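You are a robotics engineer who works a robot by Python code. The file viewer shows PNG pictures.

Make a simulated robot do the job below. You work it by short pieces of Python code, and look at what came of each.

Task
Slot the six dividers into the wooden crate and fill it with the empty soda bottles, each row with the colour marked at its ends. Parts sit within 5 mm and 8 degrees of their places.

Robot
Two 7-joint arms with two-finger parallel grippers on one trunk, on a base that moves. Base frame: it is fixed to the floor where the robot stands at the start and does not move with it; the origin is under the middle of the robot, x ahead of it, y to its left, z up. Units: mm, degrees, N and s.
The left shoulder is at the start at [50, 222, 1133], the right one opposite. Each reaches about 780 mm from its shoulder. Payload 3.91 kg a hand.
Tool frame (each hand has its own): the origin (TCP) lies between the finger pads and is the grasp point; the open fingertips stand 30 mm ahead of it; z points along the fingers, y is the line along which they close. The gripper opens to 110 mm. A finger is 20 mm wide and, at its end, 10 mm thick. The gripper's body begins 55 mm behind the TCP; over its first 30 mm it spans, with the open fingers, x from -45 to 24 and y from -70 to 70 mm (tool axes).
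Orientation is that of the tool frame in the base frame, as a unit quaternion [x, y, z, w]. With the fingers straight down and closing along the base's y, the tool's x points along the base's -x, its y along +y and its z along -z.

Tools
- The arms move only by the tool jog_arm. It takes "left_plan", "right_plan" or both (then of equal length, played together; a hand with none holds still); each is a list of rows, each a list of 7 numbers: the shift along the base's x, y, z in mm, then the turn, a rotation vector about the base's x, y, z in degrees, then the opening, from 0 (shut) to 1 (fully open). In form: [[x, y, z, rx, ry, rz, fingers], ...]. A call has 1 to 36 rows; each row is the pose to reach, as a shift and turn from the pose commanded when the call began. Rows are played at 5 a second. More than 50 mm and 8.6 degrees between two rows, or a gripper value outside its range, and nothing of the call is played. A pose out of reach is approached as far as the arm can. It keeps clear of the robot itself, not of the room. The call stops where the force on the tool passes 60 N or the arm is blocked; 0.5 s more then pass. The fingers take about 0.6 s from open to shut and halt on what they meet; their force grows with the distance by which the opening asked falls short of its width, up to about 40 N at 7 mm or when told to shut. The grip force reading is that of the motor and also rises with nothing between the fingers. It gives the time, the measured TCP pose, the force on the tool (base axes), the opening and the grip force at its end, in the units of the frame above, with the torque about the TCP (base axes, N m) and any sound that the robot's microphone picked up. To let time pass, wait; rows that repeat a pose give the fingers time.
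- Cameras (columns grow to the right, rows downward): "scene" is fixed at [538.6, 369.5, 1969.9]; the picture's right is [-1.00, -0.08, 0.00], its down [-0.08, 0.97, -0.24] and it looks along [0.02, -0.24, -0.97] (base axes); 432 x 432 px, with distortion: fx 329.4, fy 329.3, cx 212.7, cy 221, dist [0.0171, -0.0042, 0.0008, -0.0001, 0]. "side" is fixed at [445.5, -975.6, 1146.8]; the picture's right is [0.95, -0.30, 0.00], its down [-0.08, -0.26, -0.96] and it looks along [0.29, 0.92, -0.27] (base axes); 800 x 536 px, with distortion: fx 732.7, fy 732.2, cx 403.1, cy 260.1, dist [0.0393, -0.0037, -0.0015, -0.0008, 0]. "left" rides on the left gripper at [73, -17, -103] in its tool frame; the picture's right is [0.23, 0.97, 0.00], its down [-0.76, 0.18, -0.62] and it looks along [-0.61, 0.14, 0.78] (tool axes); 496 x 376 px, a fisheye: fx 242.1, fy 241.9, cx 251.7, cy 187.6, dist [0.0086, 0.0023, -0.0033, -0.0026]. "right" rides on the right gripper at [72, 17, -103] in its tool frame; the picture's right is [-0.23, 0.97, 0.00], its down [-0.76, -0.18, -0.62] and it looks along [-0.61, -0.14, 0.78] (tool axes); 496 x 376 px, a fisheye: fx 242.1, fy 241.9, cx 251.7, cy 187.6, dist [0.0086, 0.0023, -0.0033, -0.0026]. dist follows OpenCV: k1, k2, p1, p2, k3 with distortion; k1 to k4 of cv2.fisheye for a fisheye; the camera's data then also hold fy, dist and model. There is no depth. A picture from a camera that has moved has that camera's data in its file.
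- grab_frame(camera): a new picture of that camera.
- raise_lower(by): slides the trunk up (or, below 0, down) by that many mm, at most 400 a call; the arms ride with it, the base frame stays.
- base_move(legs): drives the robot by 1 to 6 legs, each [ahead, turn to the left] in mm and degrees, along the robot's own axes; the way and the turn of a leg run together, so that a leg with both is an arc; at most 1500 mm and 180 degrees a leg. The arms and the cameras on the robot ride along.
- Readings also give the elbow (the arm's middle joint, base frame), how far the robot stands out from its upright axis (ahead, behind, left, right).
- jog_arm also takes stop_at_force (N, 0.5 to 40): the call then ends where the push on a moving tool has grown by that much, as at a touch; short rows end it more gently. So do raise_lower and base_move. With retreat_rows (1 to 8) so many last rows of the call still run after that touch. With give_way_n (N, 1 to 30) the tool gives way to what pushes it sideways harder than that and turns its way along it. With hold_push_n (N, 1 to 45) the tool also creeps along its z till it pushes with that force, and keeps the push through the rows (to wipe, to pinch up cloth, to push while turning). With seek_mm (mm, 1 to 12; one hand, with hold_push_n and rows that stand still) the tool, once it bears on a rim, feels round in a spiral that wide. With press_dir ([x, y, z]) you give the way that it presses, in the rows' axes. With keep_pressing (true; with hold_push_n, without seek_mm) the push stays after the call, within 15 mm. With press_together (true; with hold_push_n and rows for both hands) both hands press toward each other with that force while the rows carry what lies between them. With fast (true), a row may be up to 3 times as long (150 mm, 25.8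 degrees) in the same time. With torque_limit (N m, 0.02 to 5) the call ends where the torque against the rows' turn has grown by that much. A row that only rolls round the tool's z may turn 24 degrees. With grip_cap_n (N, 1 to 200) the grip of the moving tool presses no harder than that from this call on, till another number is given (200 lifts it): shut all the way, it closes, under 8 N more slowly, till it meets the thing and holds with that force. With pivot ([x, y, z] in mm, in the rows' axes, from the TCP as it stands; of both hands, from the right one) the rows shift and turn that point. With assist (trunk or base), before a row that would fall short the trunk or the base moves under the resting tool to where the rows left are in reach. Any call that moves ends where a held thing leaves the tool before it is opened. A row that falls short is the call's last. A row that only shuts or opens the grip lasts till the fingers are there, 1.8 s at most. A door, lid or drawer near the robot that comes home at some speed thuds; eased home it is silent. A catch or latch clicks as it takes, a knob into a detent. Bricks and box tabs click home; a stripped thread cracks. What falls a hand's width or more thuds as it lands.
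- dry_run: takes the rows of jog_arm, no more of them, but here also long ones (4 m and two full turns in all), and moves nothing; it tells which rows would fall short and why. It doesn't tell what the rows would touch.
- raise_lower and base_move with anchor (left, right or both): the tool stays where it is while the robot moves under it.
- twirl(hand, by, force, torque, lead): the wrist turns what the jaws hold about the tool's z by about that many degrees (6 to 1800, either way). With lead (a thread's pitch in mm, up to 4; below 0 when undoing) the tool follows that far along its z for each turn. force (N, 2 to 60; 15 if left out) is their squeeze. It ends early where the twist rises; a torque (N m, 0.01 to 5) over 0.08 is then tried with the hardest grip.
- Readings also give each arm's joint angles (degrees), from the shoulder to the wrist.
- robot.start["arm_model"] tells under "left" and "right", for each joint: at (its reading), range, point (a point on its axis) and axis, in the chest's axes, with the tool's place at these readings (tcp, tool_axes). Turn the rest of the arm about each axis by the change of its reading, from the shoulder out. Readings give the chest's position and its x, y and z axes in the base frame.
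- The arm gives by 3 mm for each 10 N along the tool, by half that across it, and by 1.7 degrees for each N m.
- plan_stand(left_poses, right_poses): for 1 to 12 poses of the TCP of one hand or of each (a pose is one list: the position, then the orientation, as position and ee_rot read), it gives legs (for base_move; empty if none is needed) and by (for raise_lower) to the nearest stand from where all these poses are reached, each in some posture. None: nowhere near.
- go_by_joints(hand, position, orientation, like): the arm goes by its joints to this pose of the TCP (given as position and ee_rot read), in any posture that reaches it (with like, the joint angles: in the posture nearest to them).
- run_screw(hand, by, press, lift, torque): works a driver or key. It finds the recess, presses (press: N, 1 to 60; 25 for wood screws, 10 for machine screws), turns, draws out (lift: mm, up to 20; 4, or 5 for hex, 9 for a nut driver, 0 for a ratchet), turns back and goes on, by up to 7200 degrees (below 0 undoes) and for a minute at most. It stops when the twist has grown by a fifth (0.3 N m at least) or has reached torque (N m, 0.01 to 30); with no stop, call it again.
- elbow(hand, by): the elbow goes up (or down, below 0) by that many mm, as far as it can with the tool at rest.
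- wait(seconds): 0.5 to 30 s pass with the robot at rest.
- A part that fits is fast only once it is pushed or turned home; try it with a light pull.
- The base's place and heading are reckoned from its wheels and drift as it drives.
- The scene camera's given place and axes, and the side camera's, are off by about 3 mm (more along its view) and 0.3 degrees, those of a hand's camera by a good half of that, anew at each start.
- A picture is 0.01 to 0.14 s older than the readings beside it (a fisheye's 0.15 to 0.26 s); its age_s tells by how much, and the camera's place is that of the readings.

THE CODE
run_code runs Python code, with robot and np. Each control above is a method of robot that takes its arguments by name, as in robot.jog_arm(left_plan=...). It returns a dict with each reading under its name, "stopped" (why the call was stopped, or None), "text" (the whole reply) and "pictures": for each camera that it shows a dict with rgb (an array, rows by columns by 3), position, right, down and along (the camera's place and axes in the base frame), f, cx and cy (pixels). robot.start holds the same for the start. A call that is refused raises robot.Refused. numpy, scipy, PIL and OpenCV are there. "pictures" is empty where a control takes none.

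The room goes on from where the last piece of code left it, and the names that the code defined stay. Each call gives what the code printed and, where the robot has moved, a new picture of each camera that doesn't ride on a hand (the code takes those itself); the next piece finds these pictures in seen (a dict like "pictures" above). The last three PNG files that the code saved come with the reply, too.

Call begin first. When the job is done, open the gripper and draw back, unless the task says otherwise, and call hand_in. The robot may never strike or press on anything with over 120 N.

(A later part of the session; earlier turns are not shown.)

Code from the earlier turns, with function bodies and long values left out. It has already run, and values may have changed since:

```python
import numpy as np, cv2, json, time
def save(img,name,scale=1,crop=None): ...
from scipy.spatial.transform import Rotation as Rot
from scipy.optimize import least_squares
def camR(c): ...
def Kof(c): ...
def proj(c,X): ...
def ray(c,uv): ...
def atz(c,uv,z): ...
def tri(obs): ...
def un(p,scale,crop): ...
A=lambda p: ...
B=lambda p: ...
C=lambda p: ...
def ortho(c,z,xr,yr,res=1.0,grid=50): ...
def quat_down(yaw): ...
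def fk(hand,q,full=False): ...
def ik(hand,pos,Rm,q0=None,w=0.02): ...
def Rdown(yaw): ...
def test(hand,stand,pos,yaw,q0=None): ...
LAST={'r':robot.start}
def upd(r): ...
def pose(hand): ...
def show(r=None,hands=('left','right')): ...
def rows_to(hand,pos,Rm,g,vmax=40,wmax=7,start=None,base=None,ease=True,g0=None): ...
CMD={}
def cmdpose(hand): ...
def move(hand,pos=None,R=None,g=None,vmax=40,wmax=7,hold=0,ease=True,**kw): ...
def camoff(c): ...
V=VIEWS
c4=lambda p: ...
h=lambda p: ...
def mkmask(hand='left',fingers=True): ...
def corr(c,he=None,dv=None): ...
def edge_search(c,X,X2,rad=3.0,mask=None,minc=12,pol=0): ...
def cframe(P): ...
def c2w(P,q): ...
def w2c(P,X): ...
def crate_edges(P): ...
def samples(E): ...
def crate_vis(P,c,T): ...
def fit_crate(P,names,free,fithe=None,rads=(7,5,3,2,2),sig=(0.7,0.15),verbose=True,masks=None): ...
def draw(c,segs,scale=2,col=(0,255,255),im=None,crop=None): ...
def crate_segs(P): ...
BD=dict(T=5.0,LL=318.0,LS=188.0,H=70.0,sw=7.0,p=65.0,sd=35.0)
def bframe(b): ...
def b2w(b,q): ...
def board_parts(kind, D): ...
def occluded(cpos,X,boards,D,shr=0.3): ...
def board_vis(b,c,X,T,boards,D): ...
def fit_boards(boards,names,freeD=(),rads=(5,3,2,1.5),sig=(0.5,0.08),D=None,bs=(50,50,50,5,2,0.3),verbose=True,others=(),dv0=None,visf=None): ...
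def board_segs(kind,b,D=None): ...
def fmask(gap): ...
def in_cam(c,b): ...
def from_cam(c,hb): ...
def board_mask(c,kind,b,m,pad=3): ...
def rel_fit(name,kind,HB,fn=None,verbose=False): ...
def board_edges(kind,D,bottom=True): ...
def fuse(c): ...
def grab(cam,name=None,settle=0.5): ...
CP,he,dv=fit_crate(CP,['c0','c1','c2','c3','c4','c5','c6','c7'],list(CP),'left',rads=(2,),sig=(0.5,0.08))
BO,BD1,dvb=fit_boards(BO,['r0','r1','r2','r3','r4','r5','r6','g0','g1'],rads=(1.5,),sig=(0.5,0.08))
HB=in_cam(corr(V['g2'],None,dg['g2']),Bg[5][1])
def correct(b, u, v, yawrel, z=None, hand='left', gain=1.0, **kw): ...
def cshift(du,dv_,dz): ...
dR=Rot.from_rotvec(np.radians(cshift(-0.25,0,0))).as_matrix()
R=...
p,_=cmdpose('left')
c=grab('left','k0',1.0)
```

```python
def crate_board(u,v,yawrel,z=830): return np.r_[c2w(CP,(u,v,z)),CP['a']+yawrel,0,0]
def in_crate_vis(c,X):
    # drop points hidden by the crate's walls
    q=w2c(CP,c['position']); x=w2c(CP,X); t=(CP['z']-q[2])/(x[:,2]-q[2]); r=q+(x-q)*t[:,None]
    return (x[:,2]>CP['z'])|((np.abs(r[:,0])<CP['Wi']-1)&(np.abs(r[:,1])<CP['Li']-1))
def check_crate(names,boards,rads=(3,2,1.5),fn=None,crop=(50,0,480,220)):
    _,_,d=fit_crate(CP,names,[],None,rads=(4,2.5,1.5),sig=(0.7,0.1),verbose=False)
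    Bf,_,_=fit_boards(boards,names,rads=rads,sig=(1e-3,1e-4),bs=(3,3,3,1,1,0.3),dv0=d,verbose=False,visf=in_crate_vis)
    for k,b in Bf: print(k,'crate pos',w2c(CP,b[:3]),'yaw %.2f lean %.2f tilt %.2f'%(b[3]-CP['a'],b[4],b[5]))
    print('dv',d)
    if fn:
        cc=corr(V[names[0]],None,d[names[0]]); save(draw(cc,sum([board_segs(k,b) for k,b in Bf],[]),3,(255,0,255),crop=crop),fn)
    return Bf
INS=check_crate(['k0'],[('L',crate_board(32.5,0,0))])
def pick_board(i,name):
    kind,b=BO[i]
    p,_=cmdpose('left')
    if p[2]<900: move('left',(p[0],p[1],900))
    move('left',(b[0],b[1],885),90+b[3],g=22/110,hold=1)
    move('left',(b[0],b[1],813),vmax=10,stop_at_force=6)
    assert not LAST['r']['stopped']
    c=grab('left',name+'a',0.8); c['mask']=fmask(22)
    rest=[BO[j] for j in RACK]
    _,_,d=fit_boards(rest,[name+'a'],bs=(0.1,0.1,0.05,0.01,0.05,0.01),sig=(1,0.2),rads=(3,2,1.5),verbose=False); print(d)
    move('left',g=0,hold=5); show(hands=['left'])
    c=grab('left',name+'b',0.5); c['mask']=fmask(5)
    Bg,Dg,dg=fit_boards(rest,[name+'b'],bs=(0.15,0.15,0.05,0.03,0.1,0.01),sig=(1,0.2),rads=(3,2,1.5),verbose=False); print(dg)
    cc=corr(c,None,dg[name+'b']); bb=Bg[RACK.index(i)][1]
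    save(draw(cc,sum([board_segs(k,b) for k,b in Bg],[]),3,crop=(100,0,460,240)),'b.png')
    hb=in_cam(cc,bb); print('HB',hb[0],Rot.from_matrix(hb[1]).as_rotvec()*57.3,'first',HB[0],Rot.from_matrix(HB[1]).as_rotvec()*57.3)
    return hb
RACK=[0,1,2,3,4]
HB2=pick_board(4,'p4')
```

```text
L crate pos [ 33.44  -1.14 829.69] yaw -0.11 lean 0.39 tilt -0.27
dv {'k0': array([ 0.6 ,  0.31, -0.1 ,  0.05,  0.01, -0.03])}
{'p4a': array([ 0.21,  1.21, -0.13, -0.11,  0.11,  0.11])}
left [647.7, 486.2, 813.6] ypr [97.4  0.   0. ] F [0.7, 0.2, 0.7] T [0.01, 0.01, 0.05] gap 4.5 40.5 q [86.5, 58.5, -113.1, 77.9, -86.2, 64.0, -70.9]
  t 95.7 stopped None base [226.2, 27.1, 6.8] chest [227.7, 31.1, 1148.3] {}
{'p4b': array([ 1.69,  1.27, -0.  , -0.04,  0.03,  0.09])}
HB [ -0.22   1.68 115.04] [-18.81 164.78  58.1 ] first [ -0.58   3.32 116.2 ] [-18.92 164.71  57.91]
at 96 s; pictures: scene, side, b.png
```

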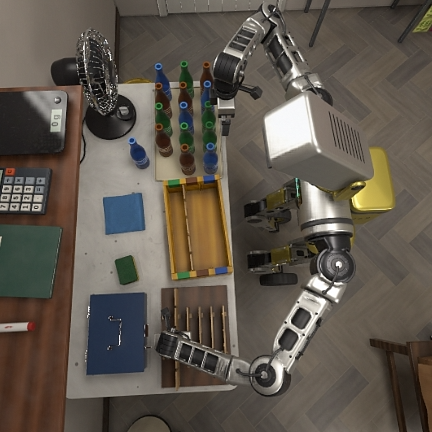

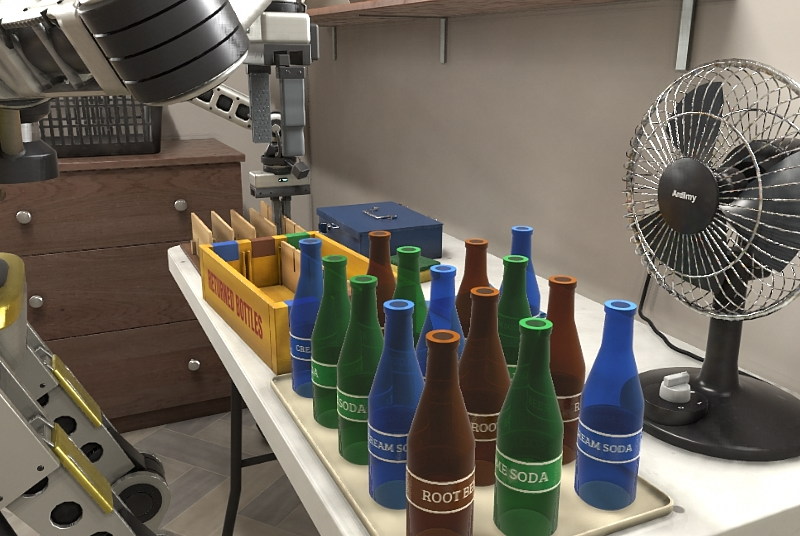

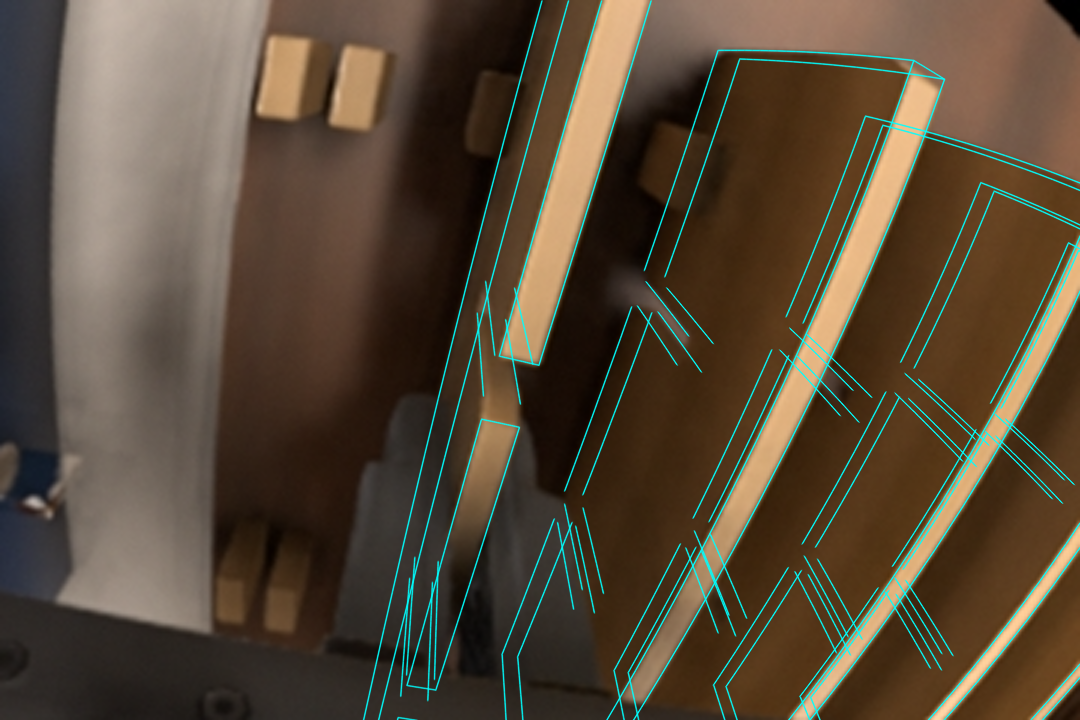

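```python
def localize(name,boards,mask,rads=(4,2.5,1.5),sig=(0.6,0.1),occl=()):
    c0=V[name]; dv=np.zeros(6)
    X,D,T=samples(crate_edges(CP)); Xw=c2w(CP,X); Xw2=c2w(CP,X+D*0.5)
    for rad in rads:
        c=corr(c0,None,dv); uv,nn,ok=edge_search(c,Xw,Xw2,rad,mask); ok&=crate_vis(CP,c,T)
        XS=[Xw[ok]];UV=[uv[ok]];NN=[nn[ok]]
        for k,b in boards:
            x,d,t=samples(board_edges(k,BD,bottom=False)); xw=b2w(b,x)
            uv,nn,ok=edge_search(c,xw,b2w(b,x+d*0.5),min(rad,2.5),mask); ok&=board_vis(b,c,x,t,list(boards)+list(occl),BD)&in_crate_vis(c,xw)
            XS.append(xw[ok]);UV.append(uv[ok]);NN.append(nn[ok])
        XS=np.concatenate(XS);UV=np.concatenate(UV);NN=np.concatenate(NN)
        def f(d):
            e=((proj(corr(c0,None,d),XS)-UV)*NN).sum(1)/0.4
            return np.r_[np.sign(e)*np.sqrt(np.log1p(e**2)),d/np.repeat(sig,3)]
        dv=least_squares(f,dv,max_nfev=15).x
    return dv,len(XS)
def rel_fit(name,kind,HB,fn=None,refit=True):
    c=V[name]; m0=fmask(5)
    dv,n=localize(name,INS,board_mask(corr(c),kind,from_cam(corr(c),HB),m0,5))
    cc=corr(c,None,dv); c['mask']=m0; b=b0=from_cam(cc,HB)
    if refit:
        b=fit_boards([(kind,b0)],[name],rads=(2,1.5),sig=(1e-3,1e-4),bs=(0.4,0.4,0.3,0.15,0.1,0.1),dv0={name:dv},verbose=False)[0][0][1]
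    L=(BD['LL'] if kind=='L' else BD['LS'])/2
    ends=w2c(CP,b2w(b,[(0,-L,-BD['H']),(0,L,-BD['H'])])); top=w2c(CP,b2w(b,(0,0,0)))
    print(name,n,'dv',dv,'fit-prior',b-b0); print('  bottom corners',ends[0],ends[1],'top mid',top,'yaw rel %.2f lean %.2f tilt %.2f'%(b[3]-CP['a'],b[4],b[5]))
    if fn:
        cr=(80,0,480,240)
        im=draw(cc,crate_segs(CP)+sum([board_segs(k,x) for k,x in INS],[]),3,crop=cr); im=draw(cc,board_segs(kind,b),3,(255,0,255),im,crop=cr); save(im,fn)
    return b,cc
INS=[('L',crate_board(33.0,-1.0,-0.05))]
def lift_out():
    p,_=cmdpose('left')
    move('left',p+[0,0,40],vmax=8,stop_at_force=8); assert not LAST['r']['stopped']
    move('left',(p[0],p[1],935),vmax=25)
lift_out()
move('left',c2w(CP,(-32.5,-1,922)),90+CP['a'],vmax=30)
c=grab('left','i0',1.0); b,cc=rel_fit('i0','L',HB2)
correct(b,-32.5,-0.7,0,z=835.5+79+5,vmax=8,gain=0.6)
c=grab('left','i1',1.0); b,cc=rel_fit('i1','L',HB2,'a.png'); show(hands=['left'])
```

```text
i0 101 dv [-0.44 -0.01  0.35  0.08 -0.08  0.06] fit-prior [-0.03 -0.12 -0.12 -0.11 -0.02  0.  ]
  bottom corners [ -34.35 -158.78  858.08] [-33.65 157.97 856.58] top mid [-33.97  -0.03 936.46] yaw rel -0.13 lean 0.02 tilt -0.27
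  corr [  1.57  -0.3  -16.96] [0.16 0.02 0.08]
i1 95 dv [-0.   -0.15 -0.12 -0.04 -0.08  0.06] fit-prior [ 0.21 -0.04 -0.15  0.01  0.12  0.01]
  bottom corners [ -31.03 -160.44  840.5 ] [-31.15 156.31 841.5 ] top mid [-30.84  -2.31 920.13] yaw rel 0.02 lean 0.18 tilt 0.18
left [586.0, 96.8, 906.0] ypr [102.   -0.4   0.2] F [0.0, 1.1, -0.4] T [0.0, -0.03, -0.01] gap 4.5 40.3 q [97.0, 18.3, -106.4, 108.1, -87.8, 74.8, 3.5]
  t 106.4 stopped None base [226.2, 27.1, 6.8] chest [228.8, 29.2, 1142.7] {}
at 106 s; pictures: scene, side, a.png
```

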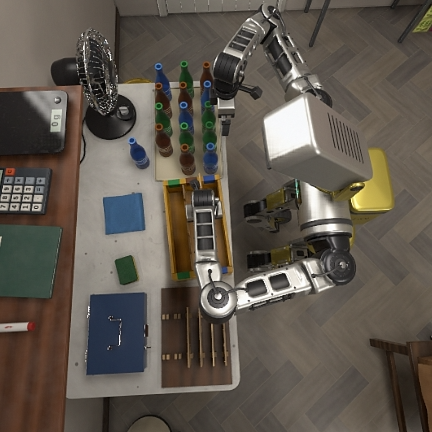

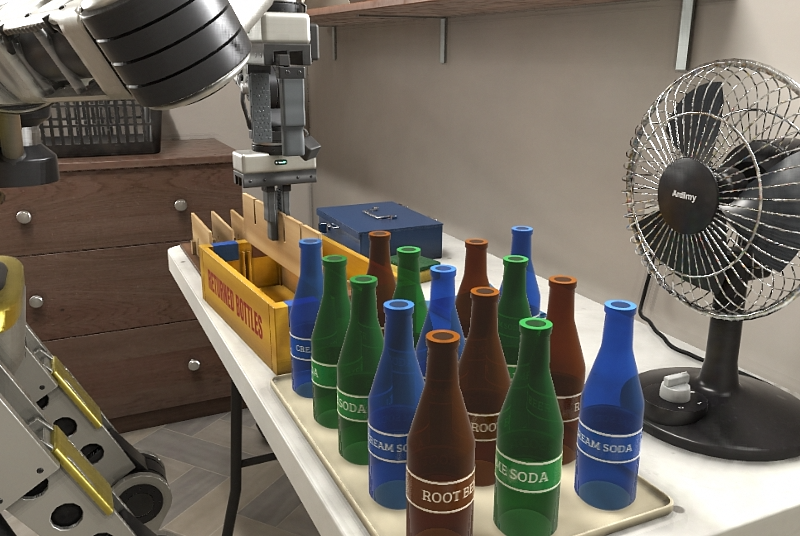

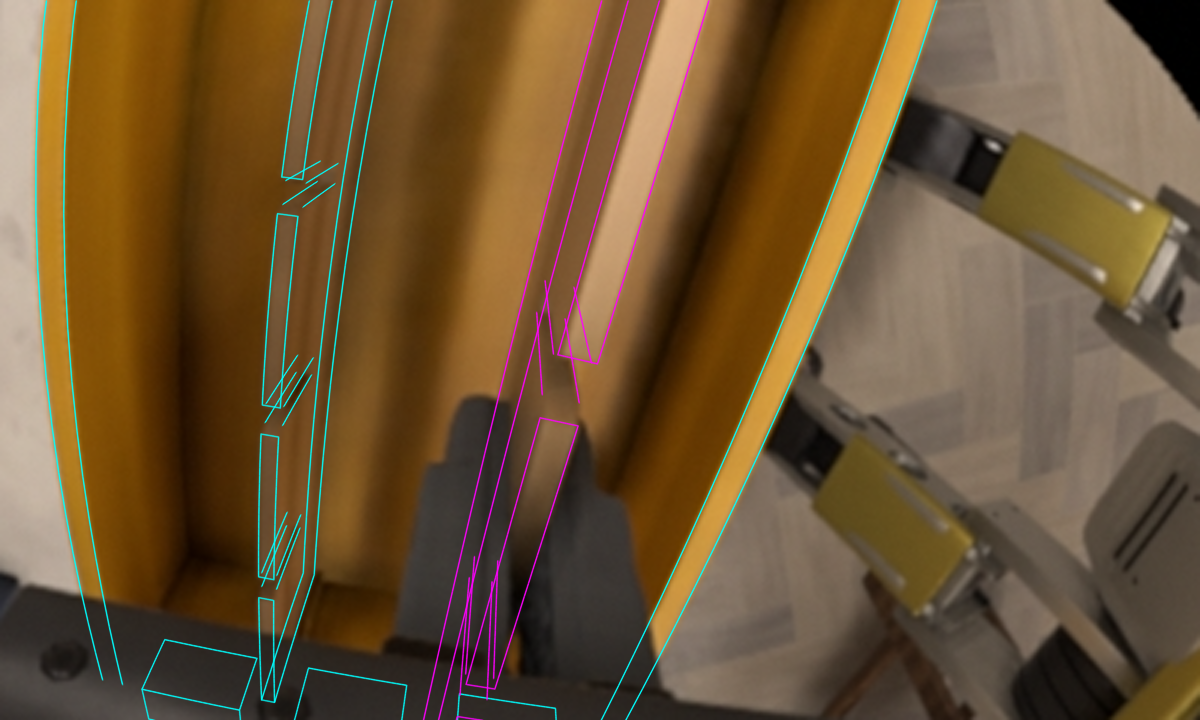

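```python
def bottom_err(b,kind,u,v,yawrel):
    L=(BD['LL'] if kind=='L' else BD['LS'])/2
    e=w2c(CP,b2w(b,[(0,-L,-BD['H']),(0,L,-BD['H'])])); m=e.mean(0)
    return np.array([m[0]-u,m[1]-v]),(b[3]-CP['a']-yawrel),m[2]
def trim(b,kind,u,v,yawrel,dz,gain=0.8):
    e,ey,zb=bottom_err(b,kind,u,v,yawrel); p,R=cmdpose('left')
    return move('left',p+cshift(-e[0]*gain,-e[1]*gain,dz),Rot.from_euler('z',-ey*gain,degrees=True).as_matrix()@R,vmax=2,ease=False,stop_at_force=3)
trim(b,'L',-32.45,-0.5,0,-2)
c=grab('left','i2',0.8); b,cc=rel_fit('i2','L',HB2,'a.png'); show(hands=['left'])
```

```text
i2 97 dv [-0.18 -0.02 -0.07  0.02 -0.16  0.05] fit-prior [-0.08  0.06  0.03 -0.14 -0.05 -0.01]
  bottom corners [ -33.13 -159.17  838.55] [-32.19 157.58 840.14] top mid [-32.68  -1.19 918.47] yaw rel -0.17 lean -0.01 tilt 0.29
left [584.4, 96.1, 904.1] ypr [102.   -0.4   0.2] F [0.2, 0.4, 0.1] T [0.05, 0.02, 0.01] gap 4.5 39.9 q [96.9, 18.4, -106.6, 108.5, -88.1, 74.6, 3.7]
  t 107.9 stopped None base [226.2, 27.1, 6.8] chest [228.8, 29.2, 1142.7] {}
at 108 s; pictures: scene, side, a.png
```

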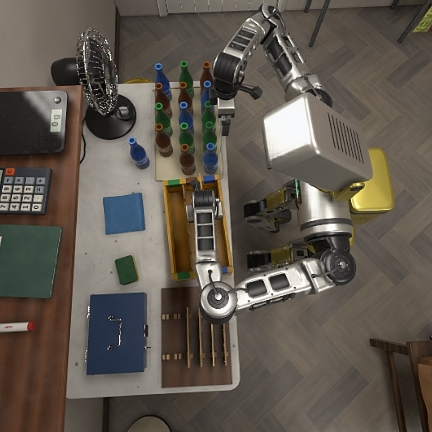

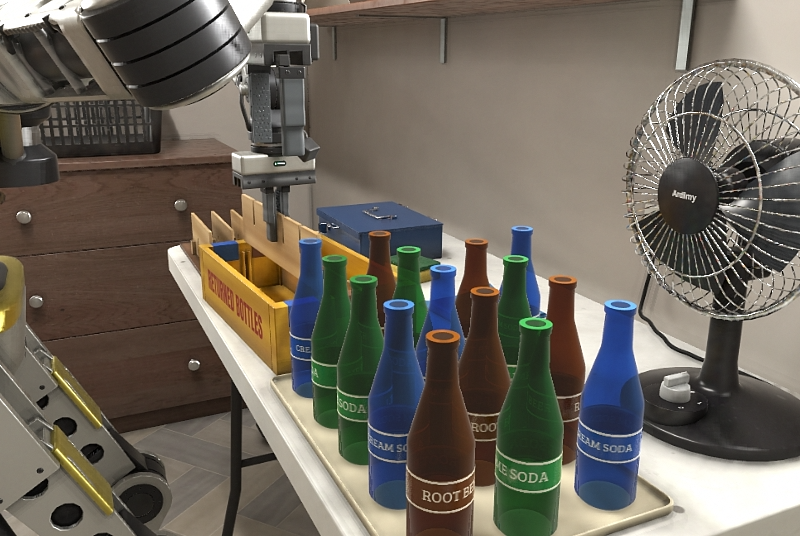

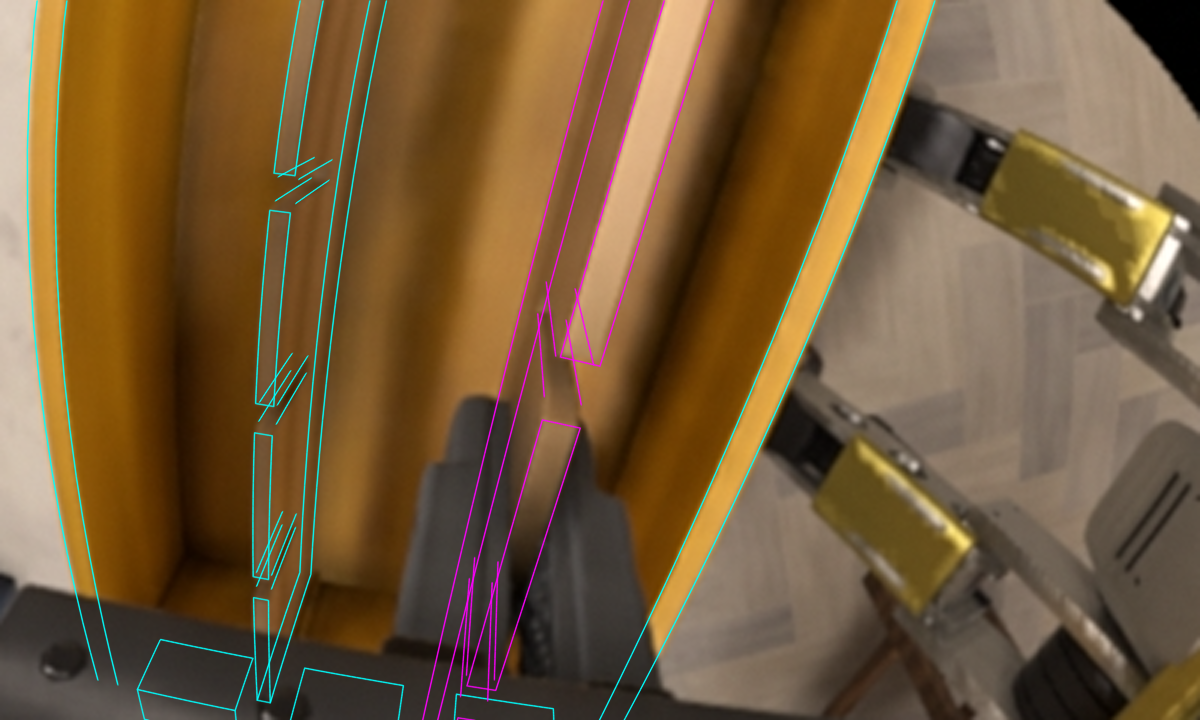

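```python
p,_=cmdpose('left')
move('left',p+[0,0,-12],vmax=2.5,ease=False,stop_at_force=3); show(hands=['left'])
c=grab('left','i3',0.6); b,cc=rel_fit('i3','L',HB2,refit=False)
if CMD['left'] is not None:
    trim(b,'L',-32.45,-0.5,0,-1.5)
    p,_=cmdpose('left')
    move('left',p+[0,0,-20],vmax=2,ease=False,stop_at_force=3); show(hands=['left'])
    c=grab('left','i4',0.6); b,cc=rel_fit('i4','L',HB2,'a.png',refit=False); show(hands=['left'])
```

```text
left [584.5, 96.5, 894.4] ypr [102.   -0.4   0.2] F [1.1, 1.2, -0.2] T [-0.01, 0.0, 0.0] gap 4.5 39.8 q [95.8, 18.2, -107.4, 108.1, -89.4, 73.8, 3.9]
  t 109.2 stopped None base [226.2, 27.1, 6.8] chest [228.9, 29.3, 1142.7] {}
i3 92 dv [-0.59  0.22 -0.38  0.03 -0.14  0.  ] fit-prior [0. 0. 0. 0. 0. 0.]
  bottom corners [ -32.58 -159.26  828.71] [-32.58 157.5  830.19] top mid [-32.56  -1.25 908.58] yaw rel -0.00 lean 0.02 tilt 0.27
left [583.7, 96.3, 871.3] ypr [102.1  -0.4   0.2] F [0.5, -0.6, -0.5] T [-0.03, -0.01, 0.02] gap 4.5 40.3 q [93.3, 17.5, -109.3, 107.2, -92.3, 71.9, 4.4]
  t 112.7 stopped None base [226.2, 27.1, 6.8] chest [228.9, 29.2, 1142.7] {}
i4 80 dv [ 0.03  0.12  0.27  0.   -0.23  0.01] fit-prior [0. 0. 0. 0. 0. 0.]
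  bottom corners [ -33.18 -159.8   805.47] [-33.47 156.96 806.99] top mid [-33.42  -1.8  885.36] yaw rel 0.05 lean -0.07 tilt 0.28
left [583.7, 96.4, 871.4] ypr [102.1  -0.4   0.2] F [0.1, 0.1, -0.4] T [0.03, -0.02, -0.01] gap 4.5 39.9 q [93.3, 17.5, -109.2, 107.1, -92.3, 72.0, 4.4]
  t 113.3 stopped None base [226.2, 27.1, 6.8] chest [228.8, 29.2, 1142.7] {}
at 113 s; pictures: scene, side, a.png
```

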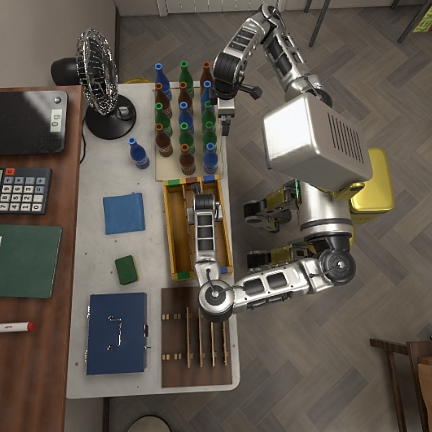

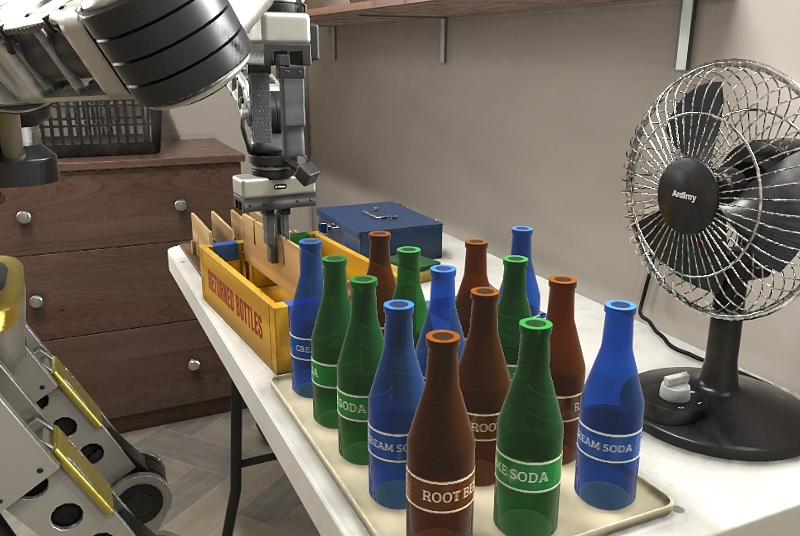

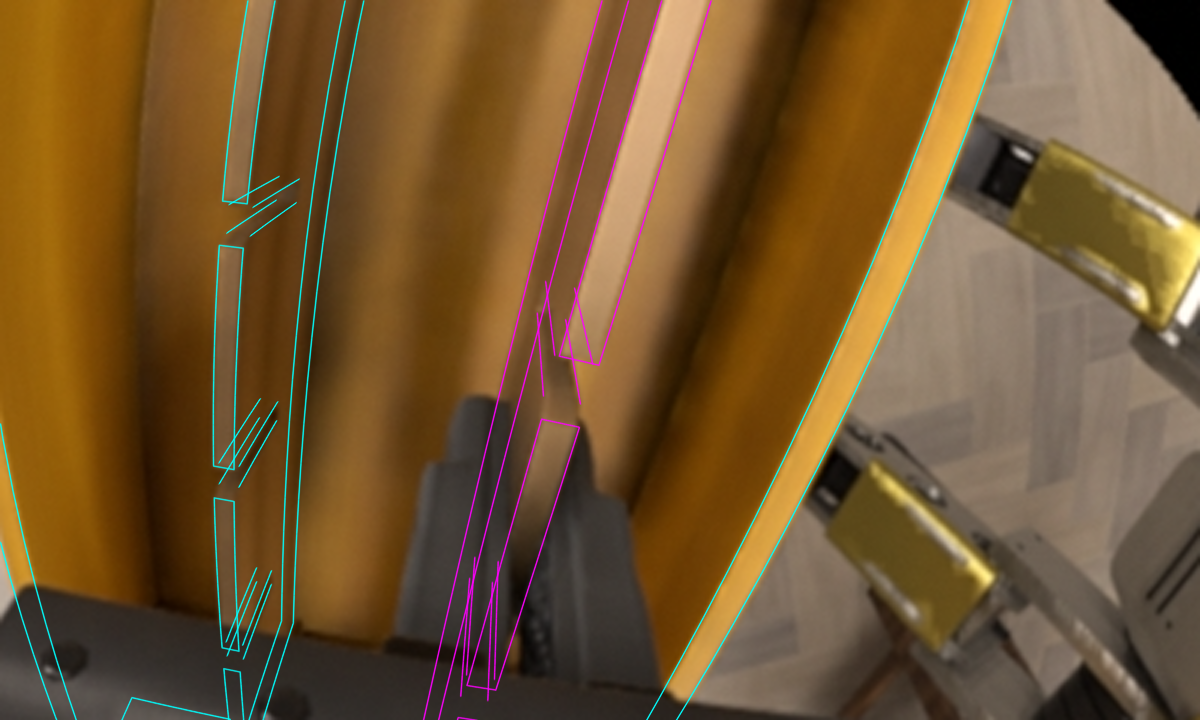

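```python
p,R=cmdpose('left')
move('left',p+cshift(0.6,0.7,-46),Rot.from_rotvec(np.radians(cshift(-0.2,0,0))).as_matrix()@R,vmax=4,ease=False,stop_at_force=6); show(hands=['left'])
if not LAST['r']['stopped']:
    p,R=cmdpose('left')
    move('left',p+[0,0,-16],vmax=1.2,ease=False,stop_at_force=5); show(hands=['left'])
c=grab('left','i5',0.6); b,cc=rel_fit('i5','L',HB2,refit=False)
if b[2]<832:
    move('left',g=22/110,hold=3)
    p,_=cmdpose('left')
    move('left',p+[0,0,70],90+CP['a'],vmax=20)
    move('left',c2w(CP,(0,0,975)),CP['a']); c=grab('left','k1',1.0); c['mask']=fmask(22)
    move('left',c2w(CP,(45,0,945)),CP['a']); c=grab('left','k2',1.0); c['mask']=fmask(22)
    INS=check_crate(['k1','k2'],[('L',crate_board(32.5,0,0)),('L',crate_board(-32.5,0,0))],fn='a.png')
    save(c['rgb'],'b.png',3,(30,0,480,220))
```

```text
left [584.4, 97.7, 824.9] ypr [102.1   0.1   0.3] F [0.9, 0.0, -0.6] T [0.01, 0.01, 0.0] gap 4.5 39.9 q [88.0, 16.5, -112.6, 104.0, -97.7, 68.0, 4.3]
  t 116.1 stopped None base [226.2, 27.1, 6.8] chest [228.8, 29.3, 1142.7] {}
!! left stopped: stopped in row 11 (left hand): the force on the tool changed by as much as was asked; the commanded pose now lies on the row's line, as far along as the tool got at [584.   96.9 816.9] aim [584.87  97.28 807.54] F [-1.2, 0.0, -0.4]
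left [584.0, 96.9, 816.9] ypr [102.1  -0.    0.2] F [-1.2, 0.0, -0.4] T [0.1, -0.02, 0.01] gap 4.5 39.5 q [87.1, 16.1, -113.2, 103.2, -98.6, 67.5, 4.4]
  t 118.8 stopped stopped in row 11 (left hand): the force on the tool changed by as much as was asked; the commanded pose now lies on the row's line, as far along as the tool got base [226.2, 27.1, 6.8] chest [228.7, 29.2, 1142.6] {}
i5 53 dv [ 0.37 -0.46 -0.82 -0.04 -0.2  -0.06] fit-prior [0. 0. 0. 0. 0. 0.]
  bottom corners [ -32.13 -159.55  751.79] [-32.36 157.21 751.18] top mid [-32.32  -1.02 830.62] yaw rel 0.04 lean -0.06 tilt -0.11
L crate pos [ 33.1   -1.07 830.24] yaw -0.06 lean 0.26 tilt -0.20
L crate pos [-31.92  -0.21 830.16] yaw 0.03 lean 0.06 tilt -0.19
dv {'k1': array([-0.05, -0.21, -0.21, -0.  ,  0.04, -0.04]), 'k2': array([ 0.31,  0.28,  0.11,  0.02,  0.  , -0.01])}
at 128 s; pictures: scene, side, a.png, b.png
```

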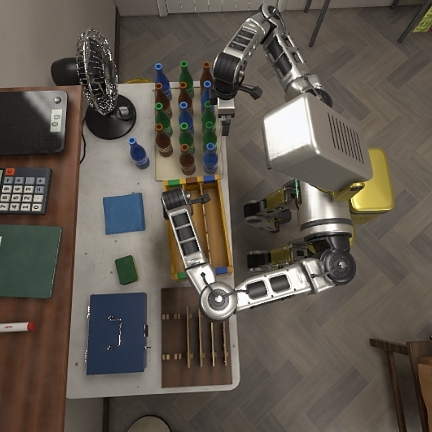

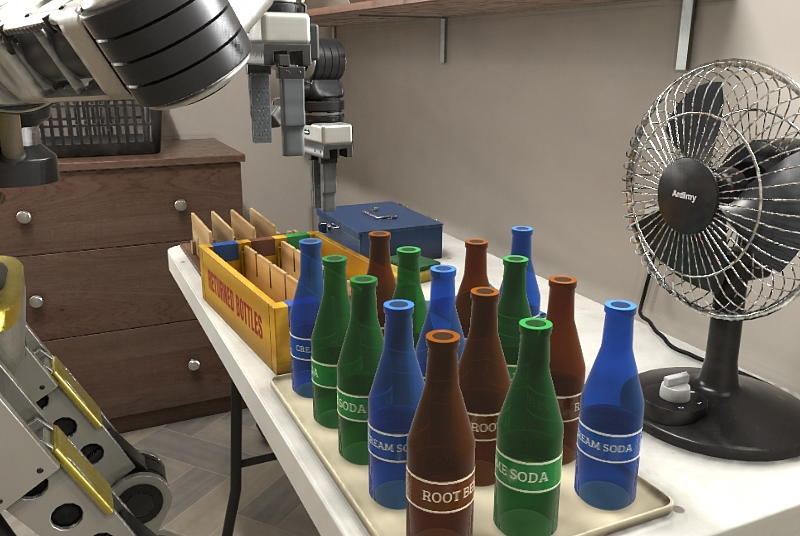

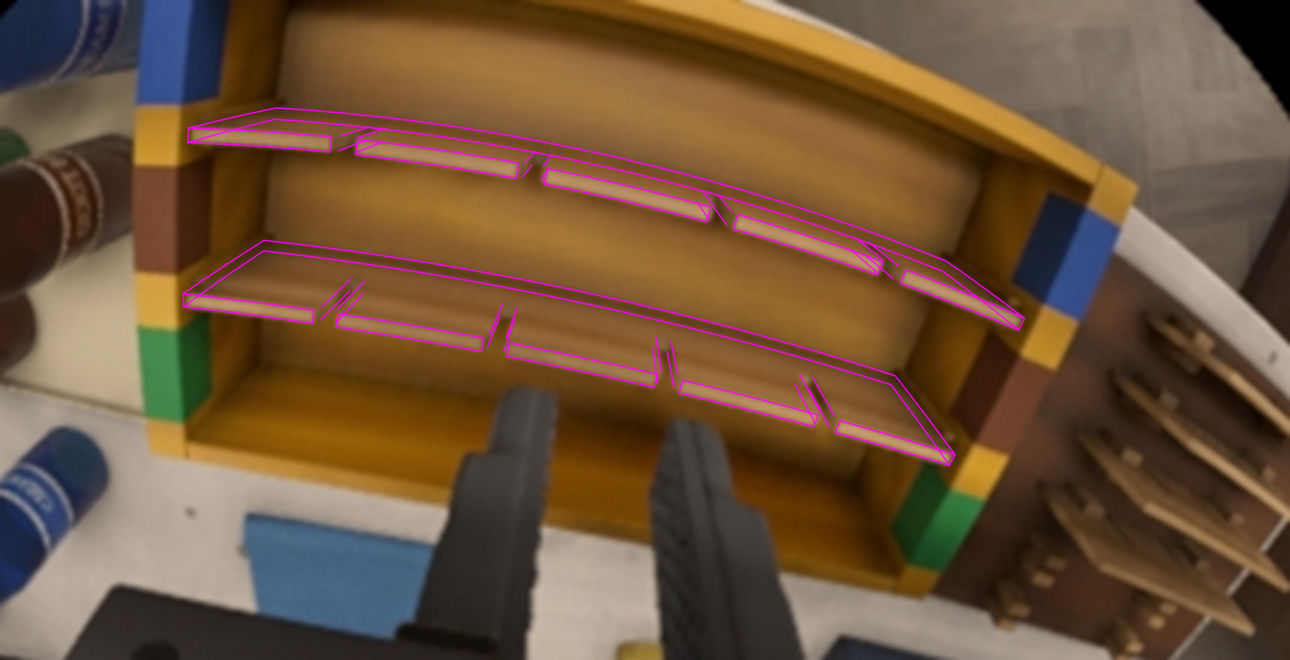

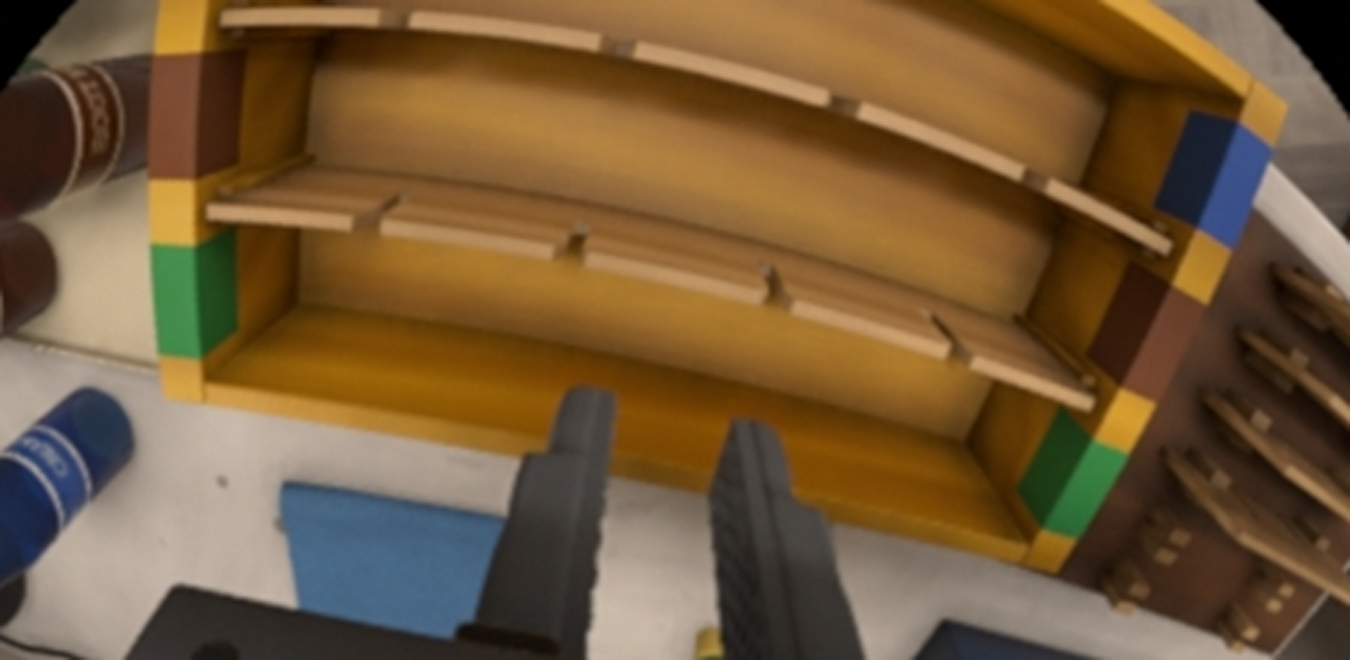

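```python
INS=[('L',crate_board(32.9,-1.07,-0.05,830.2)),('L',crate_board(-32.1,-0.21,0.02,830.2))]
RACK=[0,1,2,3]
HB3=pick_board(3,'p3')
lift_out()
move('left',c2w(CP,(0,120,935)),50,vmax=35)
move('left',c2w(CP,(0,-98,932)),CP['a'],vmax=30)
p,_=cmdpose('left'); move('left',p+[0,0,-14],vmax=6)
c=grab('left','j0',1.0); b,cc=rel_fit('j0','S',HB3,'a.png',refit=False); show(hands=['left'])
```

```text
{'p3a': array([ 2.17,  0.97, -0.41, -0.09,  0.13,  0.09])}
left [609.4, 482.3, 812.8] ypr [97.4 -0.1 -0.1] F [-0.3, -0.1, 0.2] T [0.0, -0.02, -0.03] gap 4.7 40.4 q [88.2, 65.9, -114.0, 88.9, -90.3, 64.3, -66.3]
  t 137.3 stopped None base [226.2, 27.1, 6.8] chest [229.6, 29.3, 1139.3] {}
{'p3b': array([ 0.98,  0.65, -0.77, -0.06,  0.16,  0.14])}
HB [  0.16   2.3  112.82] [-18.94 164.77  57.91] first [ -0.58   3.32 116.2 ] [-18.92 164.71  57.91]
j0 379 dv [ 0.63 -0.64 -0.43  0.07  0.1  -0.04] fit-prior [0. 0. 0. 0. 0. 0.]
  bottom corners [-96.57 -98.67 853.12] [ 90.56 -98.37 853.34] top mid [ -3.1  -98.45 932.36] yaw rel -89.91 lean -0.05 tilt 0.07
left [635.3, 7.6, 916.0] ypr [12.4 -0.2 -0.1] F [-0.6, 0.0, 0.0] T [-0.01, -0.03, 0.02] gap 4.7 40.1 q [92.6, 0.9, -99.8, 84.6, -86.5, 80.4, -91.7]
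  t 147.9 stopped None base [226.2, 27.1, 6.8] chest [227.9, 30.4, 1142.6] {}
at 148 s; pictures: scene, side, b.png, a.png
```

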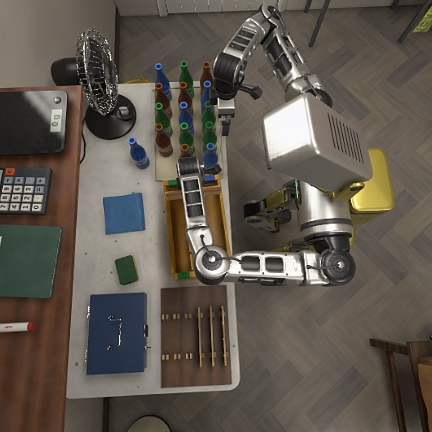

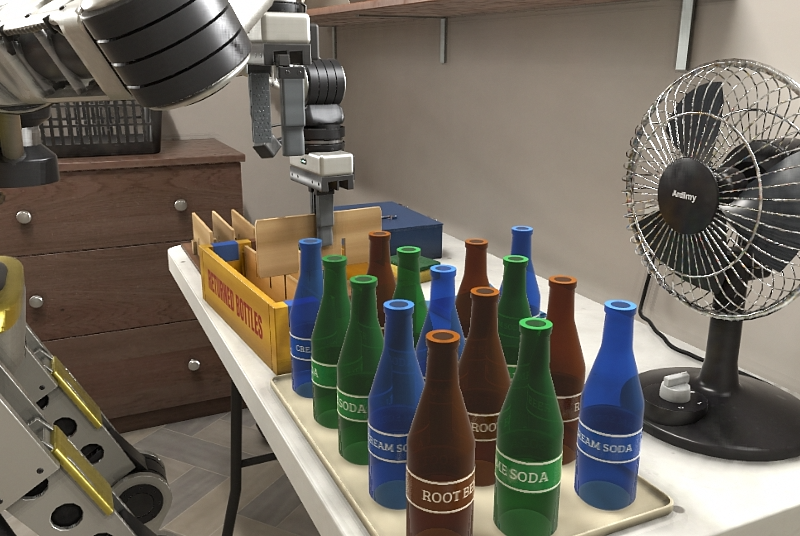

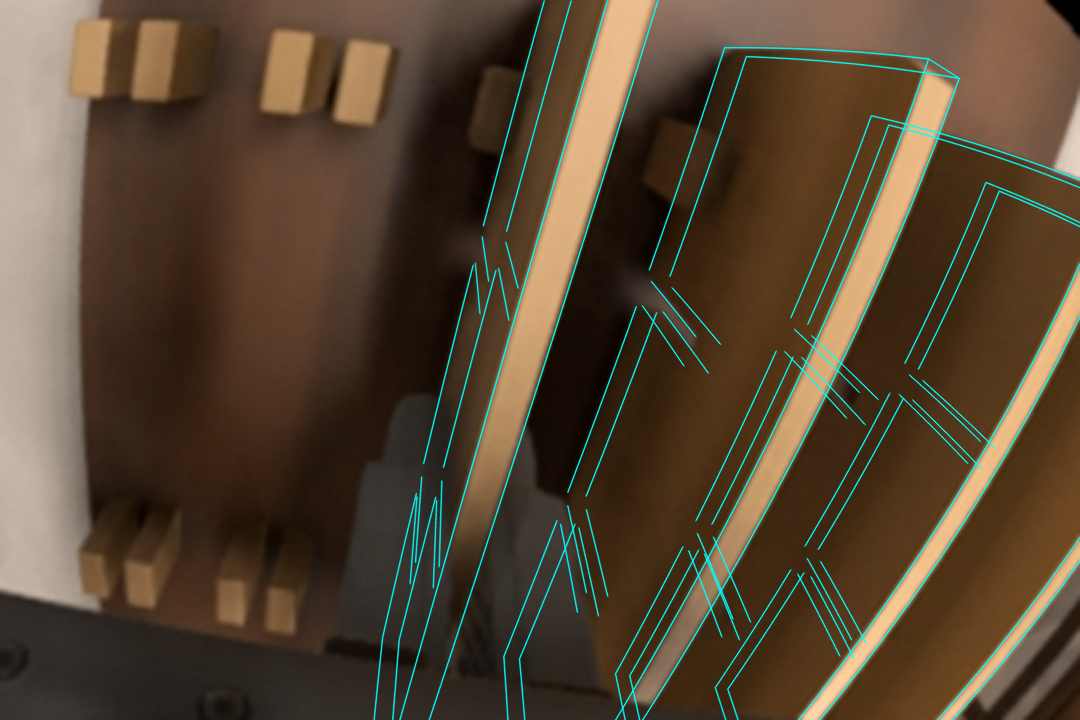

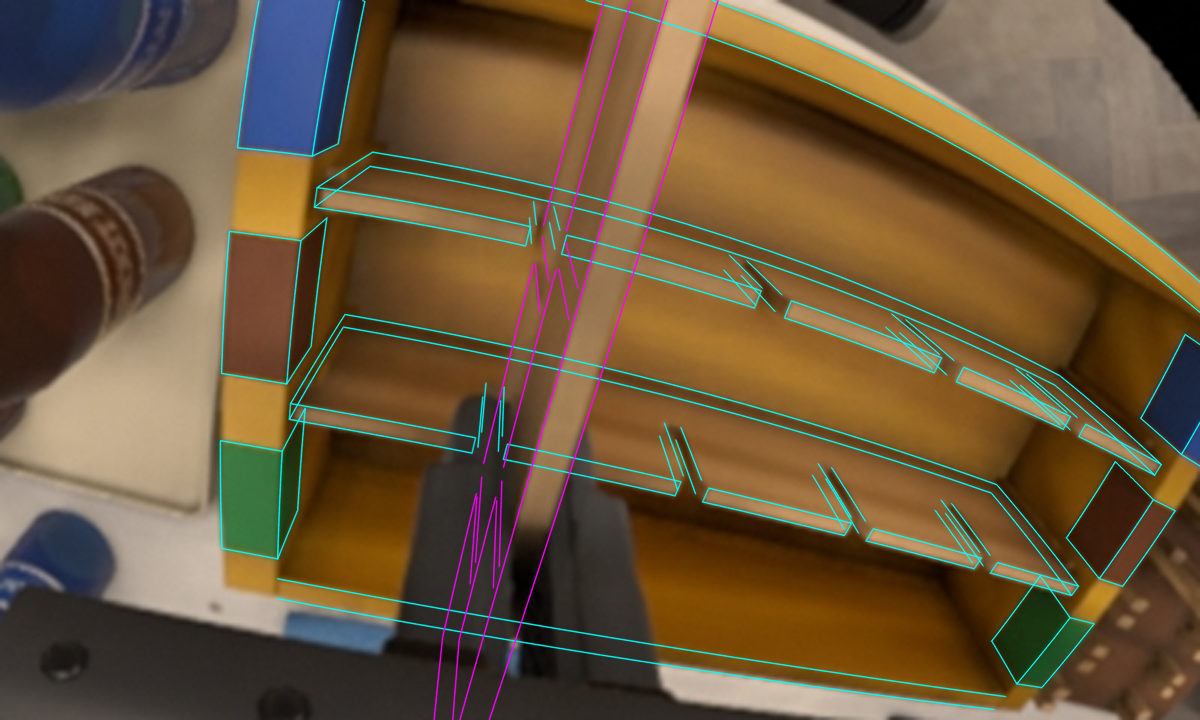

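```python
V['s0']=dict(seen['side']); 
m=np.zeros((536,800),np.uint8); m[225:330,195:297]=1; V['s0']['mask']=m
_,_,d=fit_crate(CP,['s0'],[],None,rads=(4,2.5,1.5),sig=(4,0.3))
cs=corr(V['s0'],None,d['s0'])
im=draw(cs,crate_segs(CP),5,crop=(190,190,410,330)); im=draw(cs,board_segs('S',b),5,(255,0,255),im,crop=(190,190,410,330)); save(im,'a.png')
save(seen['side']['rgb'],'b.png',5,(190,190,410,330))
```

```text
s0 34 med px 0.14 [-0.92 -0.08 -1.36 -0.12  0.04 -0.02]
{'x': 615.7, 'y': 103.29, 'a': 12.19, 'z': 835.38, 'Li': 159.8, 'tw': 19.89, 'p': 64.9, 'w': 21.13, 'd': 28.64, 'Wo': 104.19, 'Wi': 94.9} None
at 148 s; pictures: a.png, b.png
```

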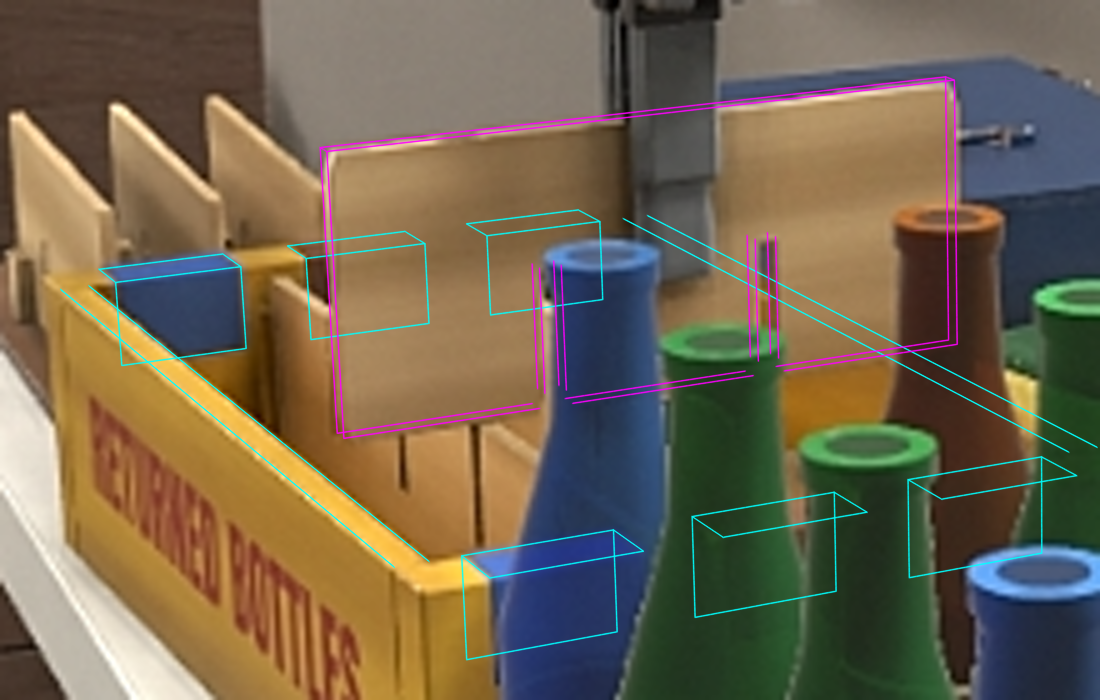

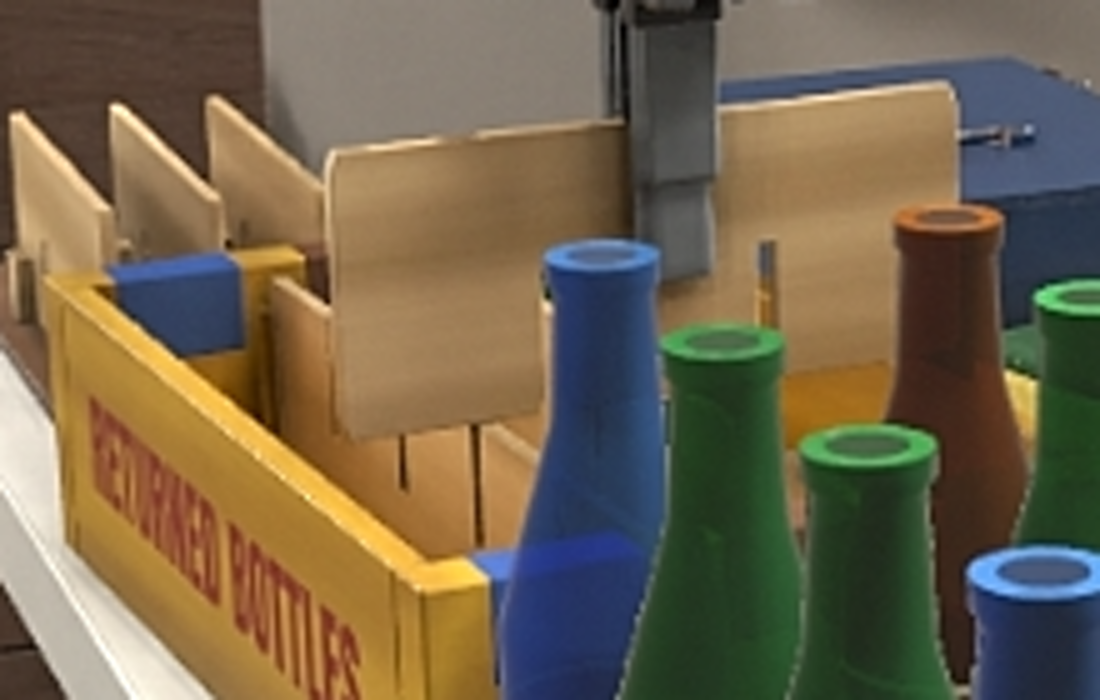

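```python
def align(tag,HBx,u,v,tol=(0.6,0.35),zb=839,n=4):
    for k in range(n):
        grab('left',f'{tag}{k}',0.7); b,cc=rel_fit(f'{tag}{k}','S',HBx,'a.png',refit=False)
        e,ey,z=bottom_err(b,'S',u,v,-90)
        if abs(e[0])<tol[0] and abs(e[1])<tol[1] and abs(ey)<0.3 and z<zb+2.5: return b,True
        trim(b,'S',u,v,-90,min(-0.5,zb-z),gain=0.85)
        if CMD['left'] is None: return b,False
    grab('left',f'{tag}x',0.7); b,cc=rel_fit(f'{tag}x','S',HBx,'a.png',refit=False)
    return b,False
trim(b,'S',0.4,-98.15,-90,-11)
b,ok=align('j1',HB3,0.4,-98.15); print(ok); show(hands=['left'])
```

```text
j10 358 dv [ 0.65 -0.29 -0.86  0.13  0.17  0.02] fit-prior [0. 0. 0. 0. 0. 0.]
  bottom corners [-92.59 -97.95 843.08] [ 94.54 -97.77 842.91] top mid [  1.05 -97.75 922.13] yaw rel -89.95 lean -0.08 tilt -0.05
j11 359 dv [ 0.84 -0.31  0.57  0.08  0.09 -0.02] fit-prior [0. 0. 0. 0. 0. 0.]
  bottom corners [-93.36 -98.57 838.32] [ 93.77 -98.31 838.35] top mid [  0.19 -98.37 917.47] yaw rel -89.92 lean -0.05 tilt 0.01
True
left [638.3, 7.4, 900.8] ypr [12.3 -0.1 -0.1] F [0.2, 0.5, 0.3] T [0.03, 0.0, 0.02] gap 4.7 39.6 q [91.1, 0.6, -100.9, 83.4, -87.7, 79.1, -92.3]
  t 151.9 stopped None base [226.2, 27.1, 6.8] chest [227.9, 30.4, 1142.6] {}
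at 152 s; pictures: scene, side, a.png
```

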